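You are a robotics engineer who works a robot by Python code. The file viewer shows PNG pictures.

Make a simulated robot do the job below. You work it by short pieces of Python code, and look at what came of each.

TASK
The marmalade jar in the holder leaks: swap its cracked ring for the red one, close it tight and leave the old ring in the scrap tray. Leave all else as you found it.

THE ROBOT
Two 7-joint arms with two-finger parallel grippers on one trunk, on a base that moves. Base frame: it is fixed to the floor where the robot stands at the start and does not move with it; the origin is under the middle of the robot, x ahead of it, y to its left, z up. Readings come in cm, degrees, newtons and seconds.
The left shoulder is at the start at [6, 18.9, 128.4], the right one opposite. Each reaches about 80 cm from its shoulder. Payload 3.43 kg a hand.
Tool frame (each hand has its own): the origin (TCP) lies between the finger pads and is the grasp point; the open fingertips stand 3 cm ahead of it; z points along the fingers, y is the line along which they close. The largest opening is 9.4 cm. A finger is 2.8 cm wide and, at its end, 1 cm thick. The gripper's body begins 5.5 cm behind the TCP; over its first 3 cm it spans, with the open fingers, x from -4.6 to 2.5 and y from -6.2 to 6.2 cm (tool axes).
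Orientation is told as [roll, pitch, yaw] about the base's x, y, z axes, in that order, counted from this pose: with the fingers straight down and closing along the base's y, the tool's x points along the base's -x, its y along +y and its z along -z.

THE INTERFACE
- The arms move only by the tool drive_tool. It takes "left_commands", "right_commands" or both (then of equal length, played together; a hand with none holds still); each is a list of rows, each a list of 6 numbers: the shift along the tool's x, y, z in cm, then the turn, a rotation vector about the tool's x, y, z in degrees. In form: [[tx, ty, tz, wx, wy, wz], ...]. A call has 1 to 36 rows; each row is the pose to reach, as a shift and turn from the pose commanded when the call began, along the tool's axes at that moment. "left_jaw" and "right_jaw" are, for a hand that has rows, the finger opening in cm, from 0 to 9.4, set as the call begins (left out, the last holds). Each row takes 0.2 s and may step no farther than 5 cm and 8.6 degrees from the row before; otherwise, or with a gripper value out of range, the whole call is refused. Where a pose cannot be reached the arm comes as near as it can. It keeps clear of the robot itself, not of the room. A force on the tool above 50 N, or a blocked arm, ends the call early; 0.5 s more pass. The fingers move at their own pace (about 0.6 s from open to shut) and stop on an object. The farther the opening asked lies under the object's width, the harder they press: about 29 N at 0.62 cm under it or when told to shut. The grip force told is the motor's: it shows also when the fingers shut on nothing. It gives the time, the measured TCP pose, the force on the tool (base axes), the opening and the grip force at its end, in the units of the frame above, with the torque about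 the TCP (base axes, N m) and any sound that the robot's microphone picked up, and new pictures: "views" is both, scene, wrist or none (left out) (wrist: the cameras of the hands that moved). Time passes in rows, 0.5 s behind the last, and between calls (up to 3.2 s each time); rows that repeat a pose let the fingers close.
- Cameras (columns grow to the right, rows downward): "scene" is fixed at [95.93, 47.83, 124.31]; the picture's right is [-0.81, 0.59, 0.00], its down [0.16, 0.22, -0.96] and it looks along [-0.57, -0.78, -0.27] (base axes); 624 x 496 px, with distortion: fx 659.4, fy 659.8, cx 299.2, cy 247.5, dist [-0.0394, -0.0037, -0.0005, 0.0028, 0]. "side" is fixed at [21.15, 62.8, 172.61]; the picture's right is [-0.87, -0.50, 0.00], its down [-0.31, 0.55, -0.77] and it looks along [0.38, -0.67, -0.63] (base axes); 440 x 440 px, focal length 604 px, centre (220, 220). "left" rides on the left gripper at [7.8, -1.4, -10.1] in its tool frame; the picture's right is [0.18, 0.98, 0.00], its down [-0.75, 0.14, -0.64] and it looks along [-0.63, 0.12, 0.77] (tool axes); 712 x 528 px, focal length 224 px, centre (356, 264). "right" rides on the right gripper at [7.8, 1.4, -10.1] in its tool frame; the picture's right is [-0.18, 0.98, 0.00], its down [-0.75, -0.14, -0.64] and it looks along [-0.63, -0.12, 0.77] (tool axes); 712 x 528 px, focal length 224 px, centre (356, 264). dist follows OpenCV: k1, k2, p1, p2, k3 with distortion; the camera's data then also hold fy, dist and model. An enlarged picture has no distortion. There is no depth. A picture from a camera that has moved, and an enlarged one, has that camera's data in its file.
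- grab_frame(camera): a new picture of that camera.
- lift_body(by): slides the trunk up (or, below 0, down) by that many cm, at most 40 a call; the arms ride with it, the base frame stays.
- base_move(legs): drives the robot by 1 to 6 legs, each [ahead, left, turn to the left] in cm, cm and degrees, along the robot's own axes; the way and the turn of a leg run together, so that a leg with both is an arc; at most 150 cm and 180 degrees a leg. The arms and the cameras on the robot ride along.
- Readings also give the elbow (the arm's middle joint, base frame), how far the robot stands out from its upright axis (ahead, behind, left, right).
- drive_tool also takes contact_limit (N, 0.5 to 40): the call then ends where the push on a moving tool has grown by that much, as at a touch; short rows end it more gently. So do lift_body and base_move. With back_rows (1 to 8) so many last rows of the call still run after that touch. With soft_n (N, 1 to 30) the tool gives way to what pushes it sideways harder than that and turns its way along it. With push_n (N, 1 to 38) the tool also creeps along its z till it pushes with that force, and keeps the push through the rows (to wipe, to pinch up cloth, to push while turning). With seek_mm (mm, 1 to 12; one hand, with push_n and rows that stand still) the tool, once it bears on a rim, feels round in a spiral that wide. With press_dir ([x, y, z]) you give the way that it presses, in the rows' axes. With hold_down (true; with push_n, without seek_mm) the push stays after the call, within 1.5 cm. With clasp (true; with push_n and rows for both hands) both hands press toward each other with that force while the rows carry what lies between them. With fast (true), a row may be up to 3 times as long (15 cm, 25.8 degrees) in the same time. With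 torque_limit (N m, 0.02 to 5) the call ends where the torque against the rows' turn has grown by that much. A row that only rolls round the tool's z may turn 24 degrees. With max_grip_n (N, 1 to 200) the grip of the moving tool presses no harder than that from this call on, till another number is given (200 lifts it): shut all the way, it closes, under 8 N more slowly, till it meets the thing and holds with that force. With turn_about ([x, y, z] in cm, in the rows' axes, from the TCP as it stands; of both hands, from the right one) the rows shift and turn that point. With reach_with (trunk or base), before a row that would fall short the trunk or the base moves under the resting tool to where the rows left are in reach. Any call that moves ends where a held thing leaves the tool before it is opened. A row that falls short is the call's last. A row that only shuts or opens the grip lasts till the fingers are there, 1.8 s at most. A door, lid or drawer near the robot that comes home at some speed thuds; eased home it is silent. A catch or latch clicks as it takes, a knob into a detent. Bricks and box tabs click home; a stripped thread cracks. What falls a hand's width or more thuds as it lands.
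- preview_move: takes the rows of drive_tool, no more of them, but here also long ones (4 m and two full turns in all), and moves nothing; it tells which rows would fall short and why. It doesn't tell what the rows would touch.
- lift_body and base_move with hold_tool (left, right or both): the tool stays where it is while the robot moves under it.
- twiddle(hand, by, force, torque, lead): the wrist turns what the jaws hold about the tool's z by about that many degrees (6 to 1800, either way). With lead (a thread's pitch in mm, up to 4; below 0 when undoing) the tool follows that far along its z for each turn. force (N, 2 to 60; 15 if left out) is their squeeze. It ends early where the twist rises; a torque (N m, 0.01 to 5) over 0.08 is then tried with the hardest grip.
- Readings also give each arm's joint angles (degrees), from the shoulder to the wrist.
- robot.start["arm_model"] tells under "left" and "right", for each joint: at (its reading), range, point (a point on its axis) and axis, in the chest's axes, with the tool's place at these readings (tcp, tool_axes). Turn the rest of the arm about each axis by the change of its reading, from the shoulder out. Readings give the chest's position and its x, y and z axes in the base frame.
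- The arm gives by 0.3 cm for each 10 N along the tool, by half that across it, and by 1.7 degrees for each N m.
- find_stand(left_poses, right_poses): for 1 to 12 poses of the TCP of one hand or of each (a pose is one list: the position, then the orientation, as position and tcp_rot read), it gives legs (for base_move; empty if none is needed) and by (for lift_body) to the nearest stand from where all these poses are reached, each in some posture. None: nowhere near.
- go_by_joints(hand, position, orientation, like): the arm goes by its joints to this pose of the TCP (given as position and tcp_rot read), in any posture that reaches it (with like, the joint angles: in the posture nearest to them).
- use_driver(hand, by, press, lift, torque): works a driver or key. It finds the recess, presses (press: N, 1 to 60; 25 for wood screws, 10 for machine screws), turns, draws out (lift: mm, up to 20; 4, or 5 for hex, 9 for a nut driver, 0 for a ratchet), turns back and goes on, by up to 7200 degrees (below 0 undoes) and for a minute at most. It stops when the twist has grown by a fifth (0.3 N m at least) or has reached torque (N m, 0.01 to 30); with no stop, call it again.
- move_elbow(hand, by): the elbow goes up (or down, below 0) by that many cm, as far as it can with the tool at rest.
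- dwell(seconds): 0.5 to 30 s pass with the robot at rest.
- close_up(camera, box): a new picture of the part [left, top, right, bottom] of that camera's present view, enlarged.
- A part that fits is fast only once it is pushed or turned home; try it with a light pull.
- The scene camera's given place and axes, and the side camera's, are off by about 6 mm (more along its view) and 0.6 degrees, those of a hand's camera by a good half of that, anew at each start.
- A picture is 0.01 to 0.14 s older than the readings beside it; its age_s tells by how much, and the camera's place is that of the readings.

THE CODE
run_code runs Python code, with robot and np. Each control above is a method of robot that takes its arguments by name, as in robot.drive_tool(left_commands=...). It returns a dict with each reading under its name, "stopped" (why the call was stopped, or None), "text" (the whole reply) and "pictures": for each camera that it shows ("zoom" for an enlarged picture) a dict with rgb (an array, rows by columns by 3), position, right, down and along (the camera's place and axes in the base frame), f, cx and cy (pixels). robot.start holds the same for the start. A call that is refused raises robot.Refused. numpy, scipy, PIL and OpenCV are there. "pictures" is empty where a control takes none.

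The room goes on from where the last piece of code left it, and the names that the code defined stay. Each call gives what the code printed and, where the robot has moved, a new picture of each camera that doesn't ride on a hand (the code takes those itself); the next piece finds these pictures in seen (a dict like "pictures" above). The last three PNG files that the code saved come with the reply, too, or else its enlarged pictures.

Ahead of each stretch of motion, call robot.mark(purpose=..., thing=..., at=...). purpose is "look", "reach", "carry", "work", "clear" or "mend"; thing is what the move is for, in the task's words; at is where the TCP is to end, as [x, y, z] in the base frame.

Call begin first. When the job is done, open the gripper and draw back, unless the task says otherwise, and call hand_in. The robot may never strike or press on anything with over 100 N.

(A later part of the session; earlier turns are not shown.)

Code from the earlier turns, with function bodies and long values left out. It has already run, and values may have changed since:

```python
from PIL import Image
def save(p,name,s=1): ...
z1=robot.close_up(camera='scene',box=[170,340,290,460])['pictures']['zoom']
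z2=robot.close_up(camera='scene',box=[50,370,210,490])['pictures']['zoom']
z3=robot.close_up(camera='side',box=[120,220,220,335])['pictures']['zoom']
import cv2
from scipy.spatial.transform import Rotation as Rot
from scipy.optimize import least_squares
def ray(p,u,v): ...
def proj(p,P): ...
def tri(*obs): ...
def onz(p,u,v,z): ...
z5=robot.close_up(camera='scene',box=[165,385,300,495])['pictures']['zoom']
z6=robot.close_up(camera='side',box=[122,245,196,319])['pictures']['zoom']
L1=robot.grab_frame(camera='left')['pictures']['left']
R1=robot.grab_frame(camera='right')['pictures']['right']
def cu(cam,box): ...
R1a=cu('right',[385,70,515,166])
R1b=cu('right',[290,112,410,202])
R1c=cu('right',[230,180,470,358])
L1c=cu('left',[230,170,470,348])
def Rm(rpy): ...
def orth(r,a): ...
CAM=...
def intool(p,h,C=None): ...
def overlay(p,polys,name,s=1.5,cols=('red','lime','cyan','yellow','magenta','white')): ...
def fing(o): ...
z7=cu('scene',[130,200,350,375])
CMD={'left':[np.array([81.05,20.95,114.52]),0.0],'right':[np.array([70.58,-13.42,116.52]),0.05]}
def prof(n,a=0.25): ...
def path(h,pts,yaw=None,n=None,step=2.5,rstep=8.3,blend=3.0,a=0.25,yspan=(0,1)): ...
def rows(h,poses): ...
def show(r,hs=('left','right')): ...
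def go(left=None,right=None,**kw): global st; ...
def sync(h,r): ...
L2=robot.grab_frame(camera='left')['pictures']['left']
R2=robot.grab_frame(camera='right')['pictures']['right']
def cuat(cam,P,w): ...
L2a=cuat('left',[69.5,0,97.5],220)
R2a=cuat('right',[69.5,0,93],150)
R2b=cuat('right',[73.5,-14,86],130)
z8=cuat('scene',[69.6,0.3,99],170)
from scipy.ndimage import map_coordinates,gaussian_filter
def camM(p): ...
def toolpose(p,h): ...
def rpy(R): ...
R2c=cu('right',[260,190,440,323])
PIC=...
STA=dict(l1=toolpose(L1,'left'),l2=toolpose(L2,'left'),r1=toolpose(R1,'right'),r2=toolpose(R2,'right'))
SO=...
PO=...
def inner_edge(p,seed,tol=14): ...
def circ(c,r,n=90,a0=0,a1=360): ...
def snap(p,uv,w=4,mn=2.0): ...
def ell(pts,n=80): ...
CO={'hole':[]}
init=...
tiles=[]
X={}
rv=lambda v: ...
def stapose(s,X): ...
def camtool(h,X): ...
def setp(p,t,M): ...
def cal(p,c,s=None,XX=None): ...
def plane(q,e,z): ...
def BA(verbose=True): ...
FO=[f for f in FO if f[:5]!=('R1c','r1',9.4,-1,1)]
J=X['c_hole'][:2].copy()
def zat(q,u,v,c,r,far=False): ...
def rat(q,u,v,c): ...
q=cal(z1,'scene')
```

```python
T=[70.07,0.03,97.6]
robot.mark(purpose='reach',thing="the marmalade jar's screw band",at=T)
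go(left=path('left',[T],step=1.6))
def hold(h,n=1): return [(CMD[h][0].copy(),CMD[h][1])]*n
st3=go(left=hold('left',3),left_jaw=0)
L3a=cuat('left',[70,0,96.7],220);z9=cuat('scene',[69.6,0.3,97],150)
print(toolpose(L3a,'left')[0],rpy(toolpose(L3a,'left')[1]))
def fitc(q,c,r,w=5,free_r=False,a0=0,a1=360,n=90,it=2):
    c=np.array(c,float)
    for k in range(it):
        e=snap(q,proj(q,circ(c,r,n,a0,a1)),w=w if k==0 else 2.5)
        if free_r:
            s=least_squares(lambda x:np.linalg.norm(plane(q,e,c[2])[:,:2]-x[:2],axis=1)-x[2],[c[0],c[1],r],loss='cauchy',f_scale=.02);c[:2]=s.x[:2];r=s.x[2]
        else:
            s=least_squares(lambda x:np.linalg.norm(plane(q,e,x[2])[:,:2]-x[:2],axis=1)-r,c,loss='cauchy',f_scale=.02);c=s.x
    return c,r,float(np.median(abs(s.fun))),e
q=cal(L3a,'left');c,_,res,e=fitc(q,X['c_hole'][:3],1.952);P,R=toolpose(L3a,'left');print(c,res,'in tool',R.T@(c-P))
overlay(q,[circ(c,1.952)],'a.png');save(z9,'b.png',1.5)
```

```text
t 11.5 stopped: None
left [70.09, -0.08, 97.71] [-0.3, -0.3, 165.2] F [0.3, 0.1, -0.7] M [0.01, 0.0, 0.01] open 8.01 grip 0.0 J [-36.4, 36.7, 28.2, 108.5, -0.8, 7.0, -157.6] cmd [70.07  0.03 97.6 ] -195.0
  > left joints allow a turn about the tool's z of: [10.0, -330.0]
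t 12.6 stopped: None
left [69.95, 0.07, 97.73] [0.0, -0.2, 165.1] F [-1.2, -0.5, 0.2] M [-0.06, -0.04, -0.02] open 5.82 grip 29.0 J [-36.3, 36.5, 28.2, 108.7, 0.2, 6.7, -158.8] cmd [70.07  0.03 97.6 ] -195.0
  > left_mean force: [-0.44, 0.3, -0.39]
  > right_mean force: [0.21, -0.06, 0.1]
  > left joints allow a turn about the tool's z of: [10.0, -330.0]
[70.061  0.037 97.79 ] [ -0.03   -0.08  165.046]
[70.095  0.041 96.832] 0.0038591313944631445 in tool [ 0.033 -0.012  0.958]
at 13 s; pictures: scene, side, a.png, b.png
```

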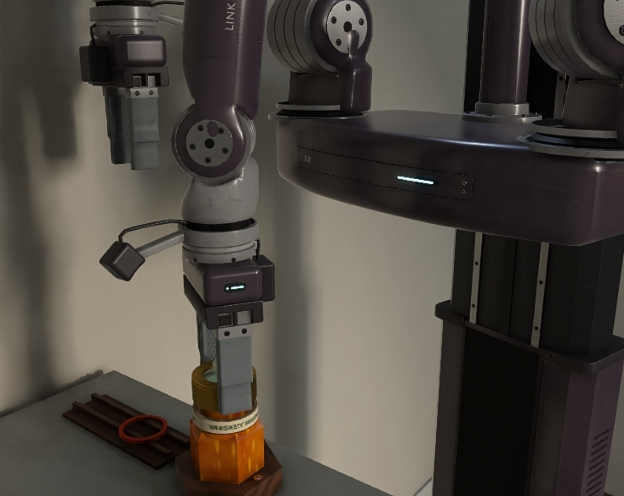

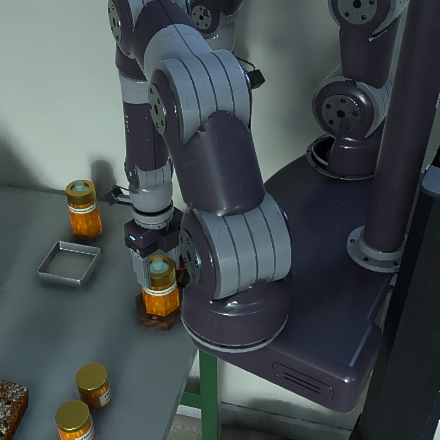

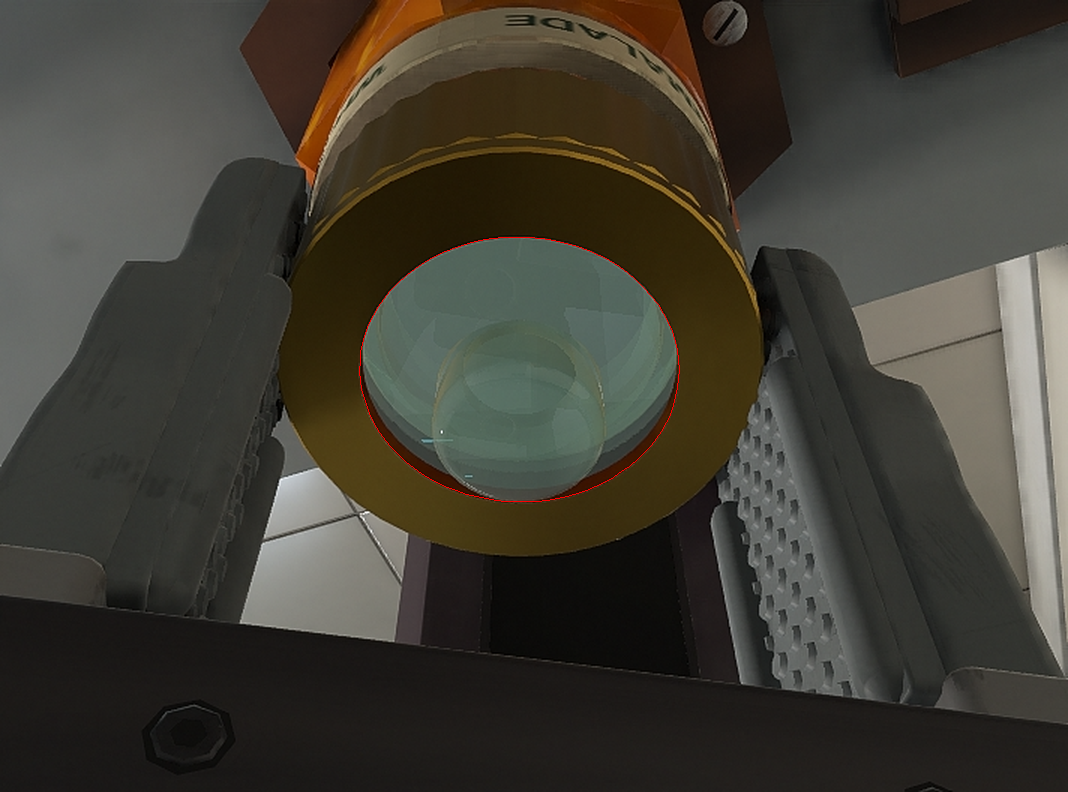

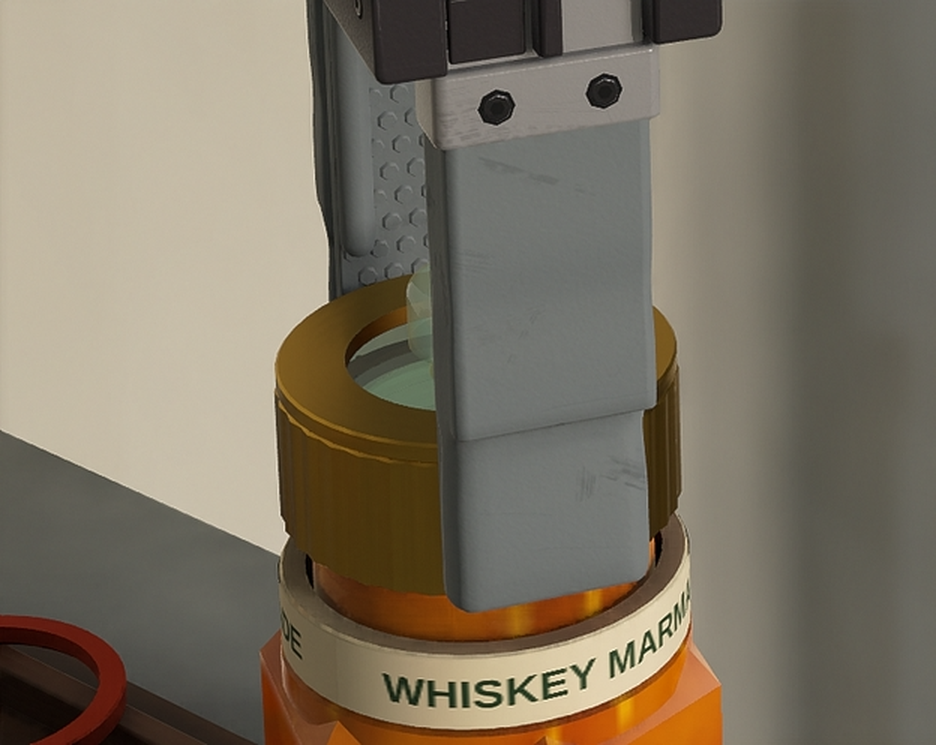

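```python
def turn(h,by,pitch=0.3,rstep=8.3,a=0.2):
    P,y=CMD[h];return path(h,[P+[0,0,pitch*by/360]],yaw=y+by,rstep=rstep,a=a)
BOX=[170,340,290,460]
robot.mark(purpose='work',thing="the marmalade jar's screw band",at=[70.07,0.03,97.7])
go(left=turn('left',80),torque_limit=2.5)
za=cu('scene',BOX);La=cuat('left',[70,0,96.7],220)
def bandtool():
    p=cu('left',[242,165,462,328]);q=cal(p,'left','tool');global BT
    BT,_,res,e=fitc(q,BT,1.952,w=7);print('band in tool',BT,round(res,3),'tool',toolpose(p,'left')[0],rpy(toolpose(p,'left')[1]));return p
BT=np.array([0.03,0,0.96]);La=bandtool()
save(za,'a.png',1.5);save(La,'b.png',1.5)
```

```text
t 15.5 stopped: None
left [69.86, -0.04, 97.83] [0.0, -0.1, -115.0] F [1.6, -1.1, 2.1] M [-0.03, -0.06, -0.05] open 5.82 grip 28.7 J [-36.2, 36.4, 28.0, 109.1, 1.2, 6.3, -79.8] cmd [70.07  0.03 97.67] -115.0
  > left joints allow a turn about the tool's z of: [90.0, -250.0]
band in tool [ 0.04  -0.009  0.938] 0.002 tool [70.092  0.037 97.955] [  -0.056   -0.121 -115.004]
at 15 s; pictures: scene, side, a.png, b.png
```

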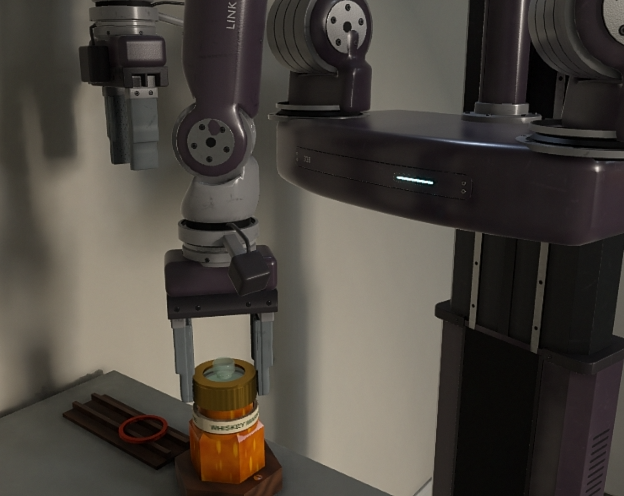

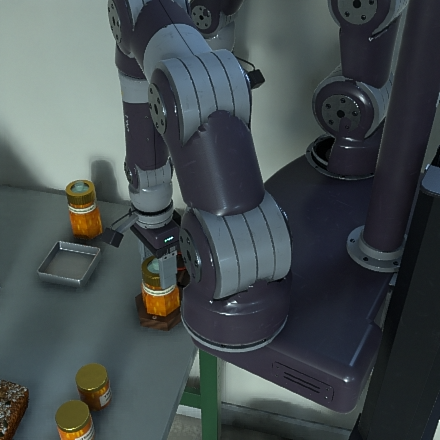

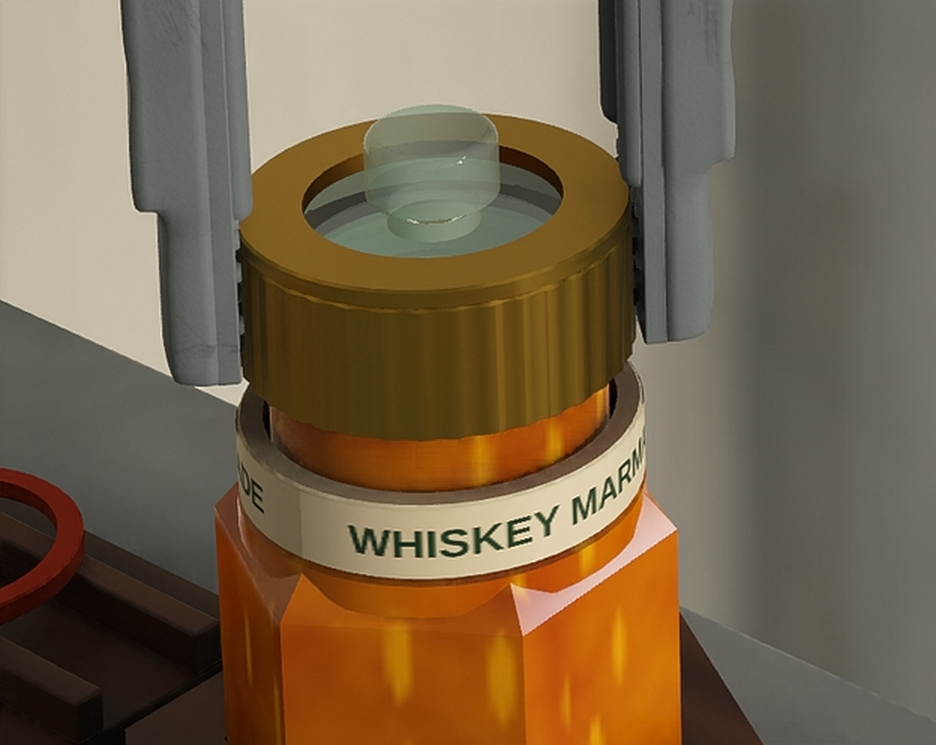

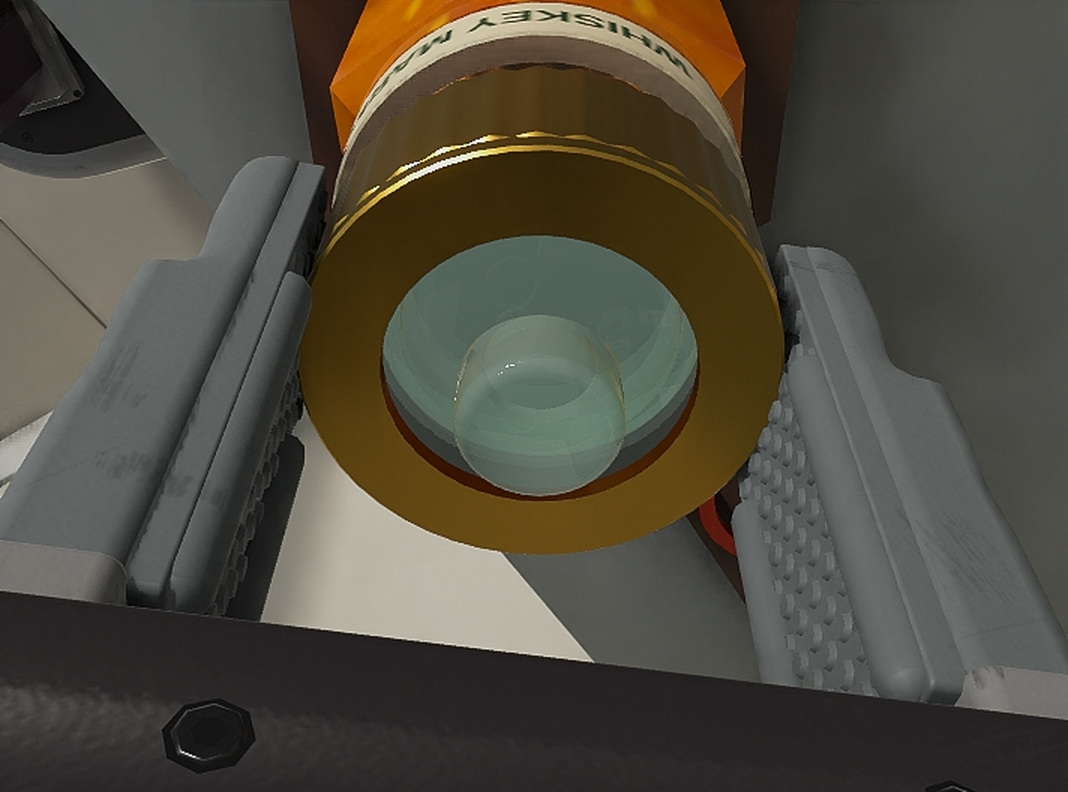

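```python
def scene_circle(p,c0,r,w=6,a0=0,a1=360):
    q=cal(p,'scene');c0=np.array(c0,float);d=c0[:2]-q['position'][:2];d/=np.linalg.norm(d);lat=np.array([d[1],-d[0],0]);x=np.zeros(2)
    f=lambda x:c0+lat*x[0]+[0,0,x[1]]
    for k in range(2):
        e=snap(q,proj(q,circ(f(x),r,120,a0,a1)),w=w if k==0 else 2.5)
        s=least_squares(lambda x:np.linalg.norm(plane(q,e,f(x)[2])[:,:2]-f(x)[:2],axis=1)-r,x,loss='cauchy',f_scale=.03);x=s.x
    return f(x),float(np.median(abs(s.fun)))
def jarshift(p):
    g=lambda a:cv2.cvtColor(a,cv2.COLOR_RGB2GRAY)
    m=cv2.matchTemplate(g(p['rgb']),g(z1['rgb'][342:380,222:352]),cv2.TM_CCOEFF_NORMED);_,s,_,l=cv2.minMaxLoc(m)
    return 'jar label: right %.2f up %.2f (match %.2f)'%((l[0]-222)*.0222,-(l[1]-342)*.0235,s)
c1,res=scene_circle(za,[*J,96.85],1.952);c0,_=scene_circle(z1,[*J,96.75],1.952);print(c0,c1,res,jarshift(za))
pitch=float(np.clip((c1[2]-c0[2])*360/78,0.3,0.5));print(pitch)
robot.mark(purpose='work',thing="the marmalade jar's screw band",at=[70.07,0.03,97.95])
try:
    go(left=turn('left',243,pitch,rstep=18),torque_limit=1.5)
except robot.Refused as e:
    print('refused',e);go(left=turn('left',243,pitch,a=0.1),torque_limit=1.5)
za=cu('scene',BOX);La=bandtool();print(scene_circle(za,[*J,c1[2]+pitch*243/360],1.952),jarshift(za))
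save(za,'a.png',1.5);save(La,'b.png',1.5)
```

```text
[70.023  0.036 96.749] [70.017  0.039 96.839] 0.0082488503469198 jar label: right 0.16 up 0.02 (match 0.86)
0.4164173276433959
t 19.1 stopped: None
left [69.94, -0.01, 98.19] [0.0, 0.1, 127.8] F [0.3, -0.3, 2.4] M [-0.07, -0.05, -0.07] open 5.82 grip 28.9 J [-36.2, 37.6, 25.3, 111.0, 0.1, 6.1, 163.9] cmd [70.07  0.03 97.95] 128.0
  > left joints allow a turn about the tool's z of: [340.0, -10.0]
band in tool [ 0.044 -0.01   0.929] 0.003 tool [70.118 -0.015 98.194] [  0.091   0.058 127.644]
(array([70.027,  0.034, 97.126]), 0.003000467990713518) jar label: right 0.16 up 0.02 (match 0.85)
at 19 s; pictures: scene, side, a.png, b.png
```

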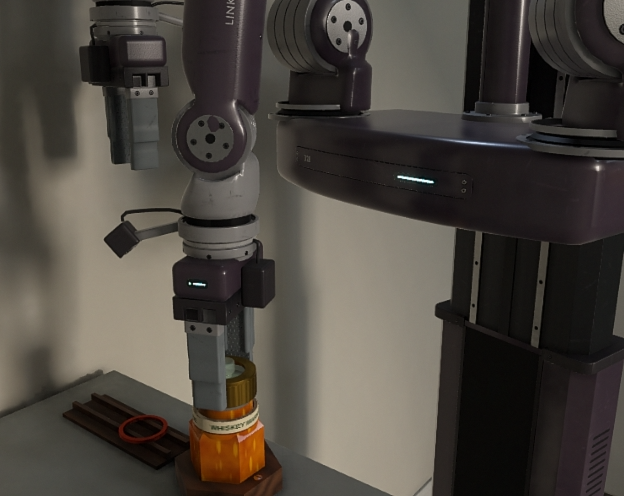

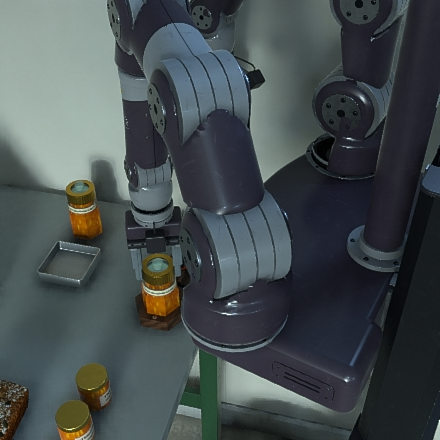

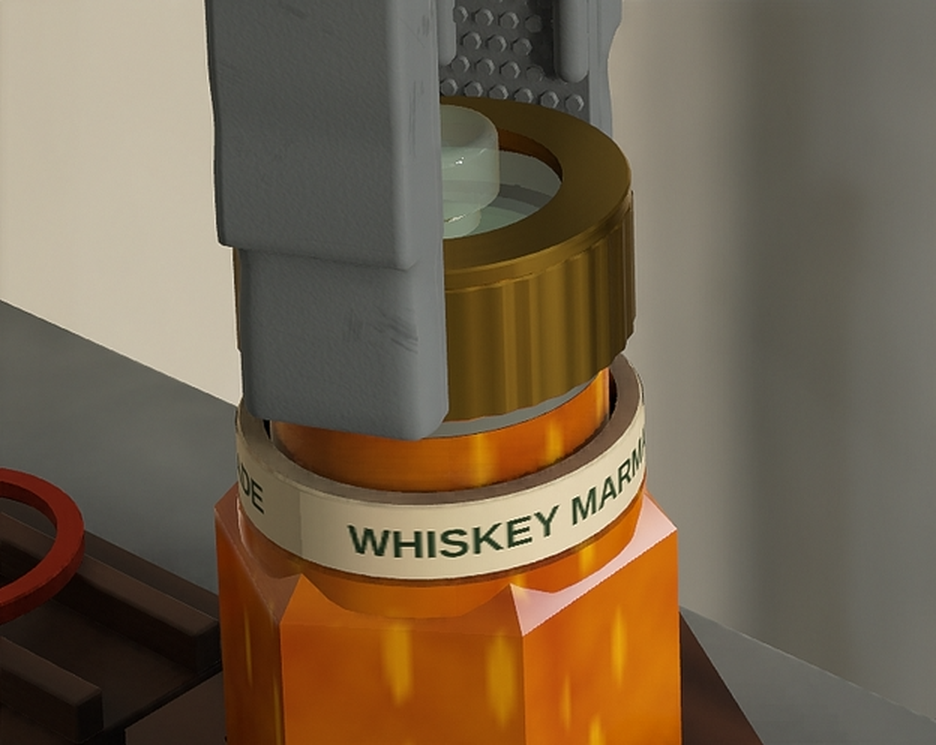

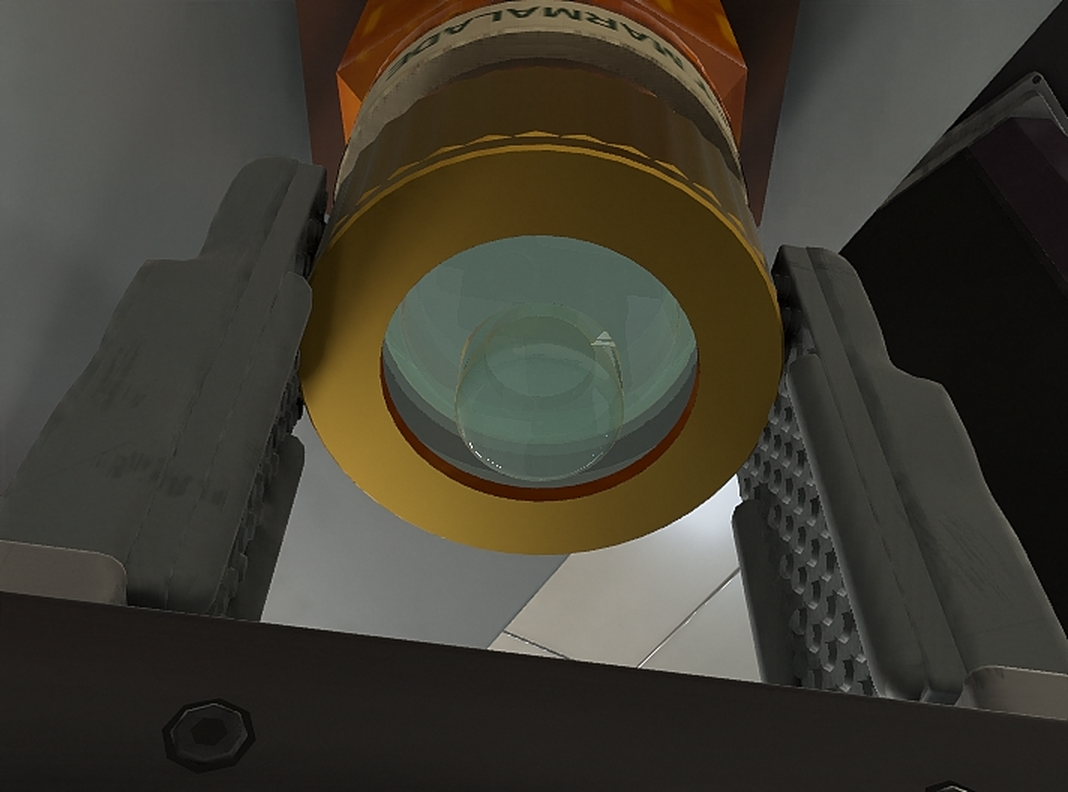

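```python
pitch=0.423
robot.mark(purpose='work',thing="the marmalade jar's screw band",at=[70.07,0.03,98.5])
go(left=hold('left',1)+turn('left',-323,0,rstep=22),left_jaw=7.2)
go(left=hold('left',2),left_jaw=0)
za=cu('scene',BOX);print(scene_circle(za,[*J,97.13],1.952),jarshift(za));La=bandtool()
p=turn('left',323,pitch,rstep=20);P,y=p[-1];p+=[(P+[0,0,0.1],y),(P+[0,0,0.2],y),(P+[0,0,0.2],y),(P+[0,0,0.2],y)]
go(left=p,torque_limit=1.0)
za=cu('scene',BOX);La=bandtool();print(scene_circle(za,[*J,97.6],1.952,w=8),jarshift(za))
save(za,'a.png',1.5);save(La,'b.png',1.5)
```

```text
t 23.9 stopped: None
left [69.95, -0.06, 98.19] [-0.2, -0.1, 164.7] F [0.1, -0.2, -0.4] M [0.01, -0.02, 0.02] open 7.2 grip 0.1 J [-36.4, 35.8, 28.4, 108.8, -1.0, 7.0, -157.9] cmd [70.07  0.03 97.95] -195.0
  > left joints allow a turn about the tool's z of: [10.0, -330.0]
t 25.0 stopped: None
left [69.96, -0.05, 98.16] [-0.2, -0.2, 165.2] F [0.1, 0.2, 0.2] M [-0.03, -0.06, -0.07] open 5.83 grip 28.9 J [-36.3, 35.9, 28.3, 108.7, -0.5, 7.2, -158.0] cmd [70.07  0.03 97.95] -195.0
  > left_mean force: [-0.63, 0.37, 0.26]
  > right_mean force: [-0.12, -0.14, 0.08]
  > left joints allow a turn about the tool's z of: [10.0, -330.0]
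(array([70.023,  0.037, 97.124]), 0.0035163104161564096) jar label: right 0.13 up 0.02 (match 0.87)
band in tool [-0.259  0.035  1.479] 0.018 tool [70.142  0.115 98.096] [ -0.103  -0.211 165.117]
t 30.1 stopped: None
left [70.09, 0.04, 98.45] [-0.1, 0.0, 128.0] F [-0.5, 0.1, -4.2] M [-0.06, -0.02, 0.01] open 5.83 grip 29.4 J [-36.4, 36.7, 25.8, 110.7, -1.0, 6.8, 165.5] cmd [70.07  0.03 98.53] 128.0
  > left_mean force: [0.23, -0.62, -3.9]
  > right_mean force: [-0.29, 0.25, -0.94]
  > left joints allow a turn about the tool's z of: [330.0, -10.0]
band in tool [-0.303  0.076  1.558] 0.015 tool [70.133 -0.033 98.524] [ -0.097  -0.051 128.074]
(array([70.03 ,  0.033, 97.505]), 0.0005330110694995449) jar label: right 0.13 up 0.02 (match 0.85)
at 30 s; pictures: scene, side, a.png, b.png
```

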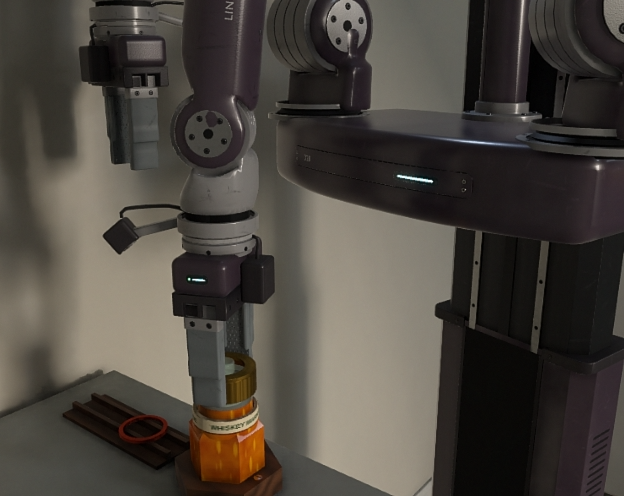

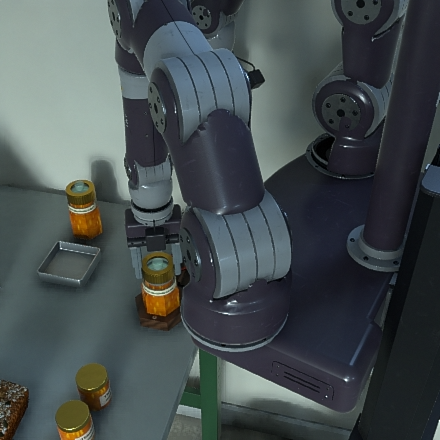

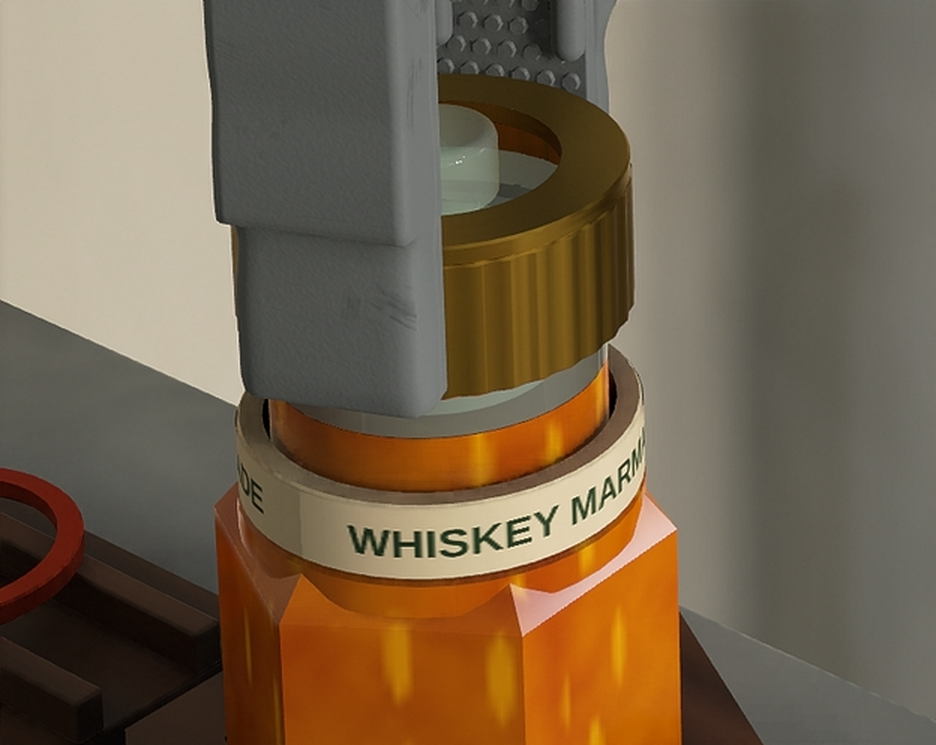

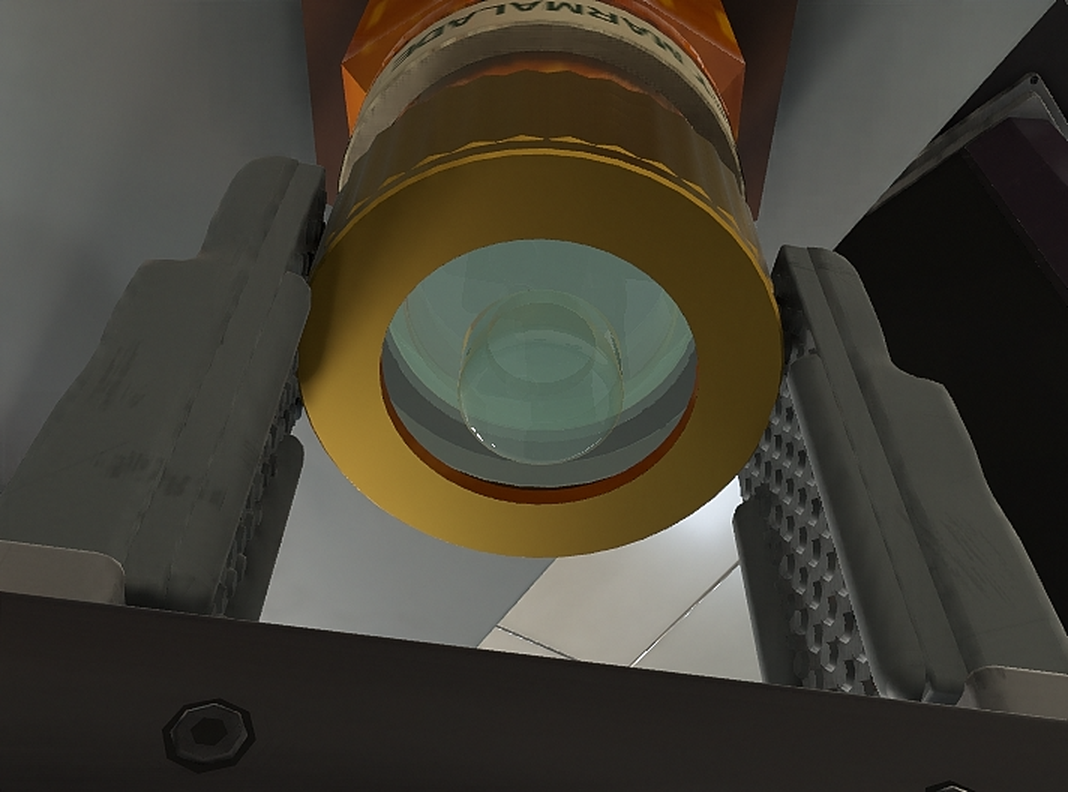

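```python
robot.mark(purpose='work',thing="the marmalade jar's screw band",at=[70.07,0.03,98.8])
go(left=hold('left',1)+path('left',[[70.07,0.03,98.33]],yaw=-195,rstep=22,a=0.2),left_jaw=7.2)
go(left=hold('left',1),left_jaw=0)
p=turn('left',200,pitch,rstep=20);P,y=p[-1];p+=[(P+[0,0,0.1],y),(P+[0,0,0.2],y),(P+[0,0,0.2],y)]
go(left=p,torque_limit=1.0)
def bandtool():
    p=cu('left',[242,165,462,328]);q=cal(p,'left','tool')
    c,_,res,e=fitc(q,[0.02,0,0.95],1.952,w=3.5);print('band in tool',c,round(res,3),'tool',toolpose(p,'left')[0],rpy(toolpose(p,'left')[1]));return p
za=cu('scene',BOX);La=bandtool();print(scene_circle(za,[*J,97.8],1.952,w=8),'thread would give',97.505+pitch*200/360,jarshift(za))
save(za,'a.png',1.5);save(La,'b.png',1.5)
```

```text
t 34.7 stopped: None
left [69.98, 0.03, 98.43] [0.0, -0.3, 164.7] F [0.5, -0.3, 0.8] M [-0.02, 0.01, -0.03] open 7.21 grip 0.1 J [-36.1, 37.5, 24.8, 111.1, 1.2, 6.9, -160.2] cmd [70.07  0.03 98.33] -195.0
  > left joints allow a turn about the tool's z of: [10.0, -330.0]
t 35.7 stopped: None
left [69.93, 0.03, 98.45] [0.0, -0.2, 164.8] F [0.1, -0.9, -0.1] M [0.0, -0.04, 0.02] open 5.84 grip 28.9 J [-36.2, 37.3, 24.9, 111.3, 0.4, 6.4, -159.4] cmd [70.07  0.03 98.33] -195.0
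  > left_mean force: [-0.2, -0.73, -0.07]
  > right_mean force: [-0.01, 0.22, 0.07]
  > left joints allow a turn about the tool's z of: [10.0, -330.0]
t 39.1 stopped: None
left [69.97, 0.1, 99.01] [0.1, 0.2, 5.0] F [-0.6, 0.0, -0.3] M [-0.01, 0.0, -0.02] open 5.84 grip 29.5 J [-36.3, 36.0, 25.7, 111.1, -1.0, 7.4, 42.3] cmd [70.07  0.03 98.76] 5.0
  > left joints allow a turn about the tool's z of: [210.0, -130.0]
band in tool [ 0.087 -0.012  0.817] 0.001 tool [70.103  0.004 98.918] [0.234 0.136 4.889]
(array([69.901,  0.103, 98.003]), 0.017586172911690623) thread would give 97.74 jar label: right 0.13 up 0.00 (match 0.89)
at 39 s; pictures: scene, side, a.png, b.png
```

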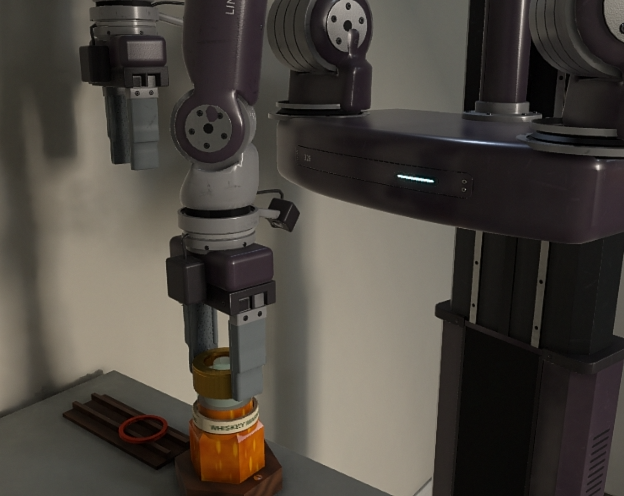

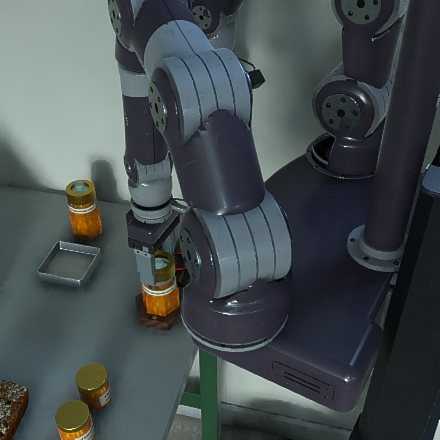

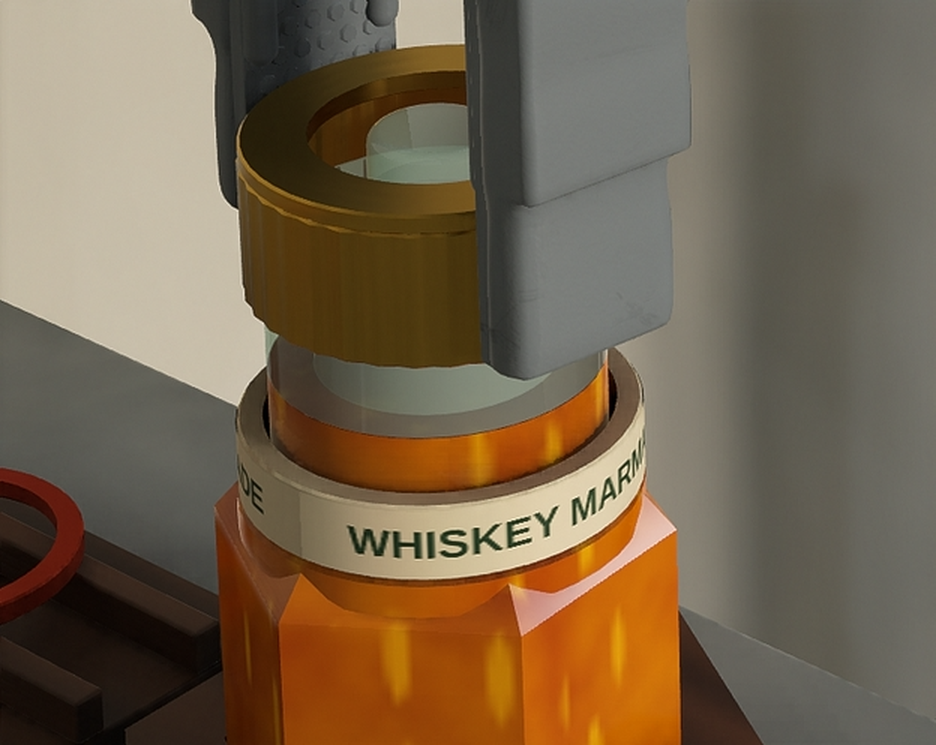

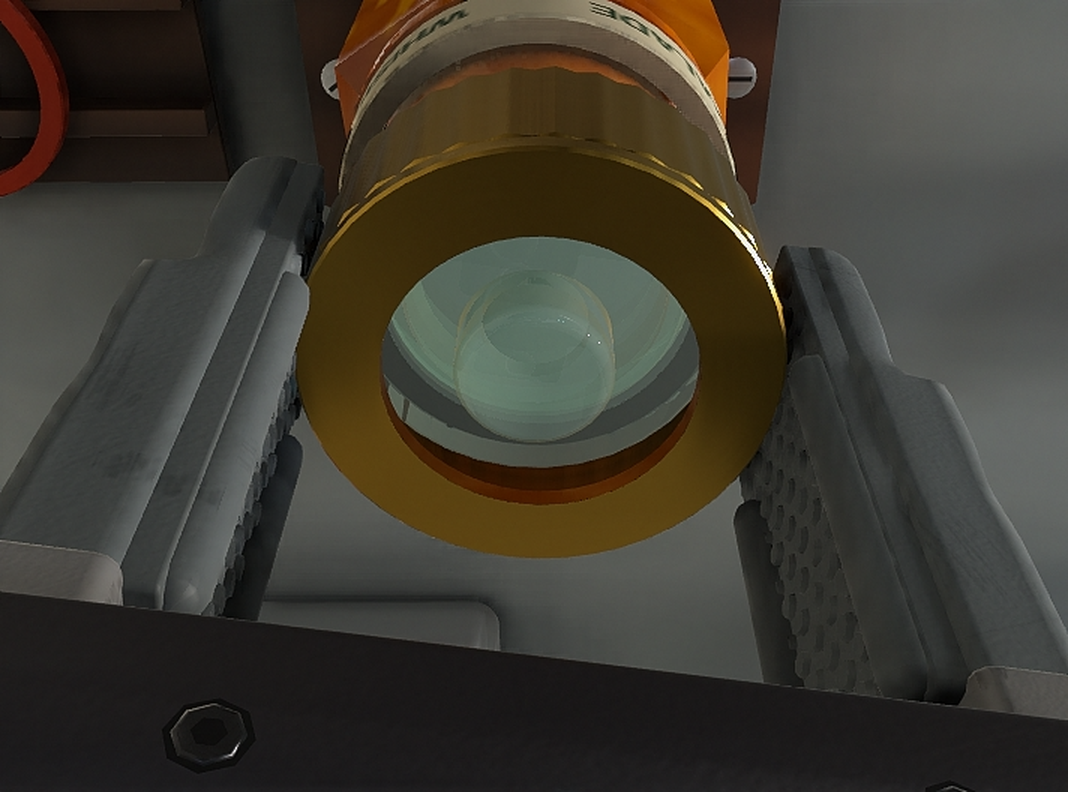

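```python
BANDOFF=(CMD['left'][0].copy(),CMD['left'][1])
pl=path('left',[[70.07,0.03,106.5],[67,25,108]],yaw=60,n=22,blend=2.5,a=0.35,yspan=(0.25,1))
pr=path('right',[[70.02,0.03,107],[70.02,0.03,103.3]],yaw=106,n=20,blend=3,a=0.25,yspan=(0,0.92))
pr=hold('right',12)+pr;pl=pl+[pl[-1]]*(len(pr)-len(pl))
pv=robot.preview_move(left_commands=rows('left',pl),right_commands=rows('right',pr))['text'];print(pv)
print(min(np.linalg.norm((a[0]-b[0])[:2]) for a,b in zip(pl,pr)))
if pv.startswith('every'):
    robot.mark(purpose='carry',thing="the marmalade jar's screw band",at=[67,25,108])
    st4=go(left=pl,right=pr)
    R4a=cuat('right',[70,0,97],200);R4=robot.grab_frame(camera='right')['pictures']['right'];za=cu('scene',[175,345,275,425]);R4b=cuat('right',[73.4,-12.2,86.5],200)
    print(toolpose(R4a,'right')[0],rpy(toolpose(R4a,'right')[1]))
    save(za,'a.png',1.5);save(R4a,'b.png',1.5);save(R4,'c.png',1.5)
```

```text
every row is in reach
19.538316201761095
t 46.6 stopped: None
left [66.76, 24.87, 108.17] [0.1, 0.0, 59.9] F [-0.3, 0.8, -0.4] M [0.01, -0.03, 0.01] open 5.84 grip 29.0 J [14.7, 10.6, 26.2, 133.3, -0.3, 9.9, 45.6] cmd [ 67.  25. 108.] 60.0
right [69.91, -0.04, 103.47] [0.1, 0.1, 105.8] F [-0.4, -0.6, -0.3] M [-0.02, 0.02, -0.01] open 4.52 grip 0.1 J [-36.5, 26.1, 27.7, 112.2, -0.5, 14.0, -68.8] cmd [ 70.02   0.03 103.3 ] 106.0
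  > left joints allow a turn about the tool's z of: [220.0, -130.0]
  > right joints allow a turn about the tool's z of: [240.0, -100.0]
[ 69.887   0.017 103.28 ] [  0.043   0.215 105.884]
at 47 s; pictures: scene, side, a.png, b.png, c.png
```

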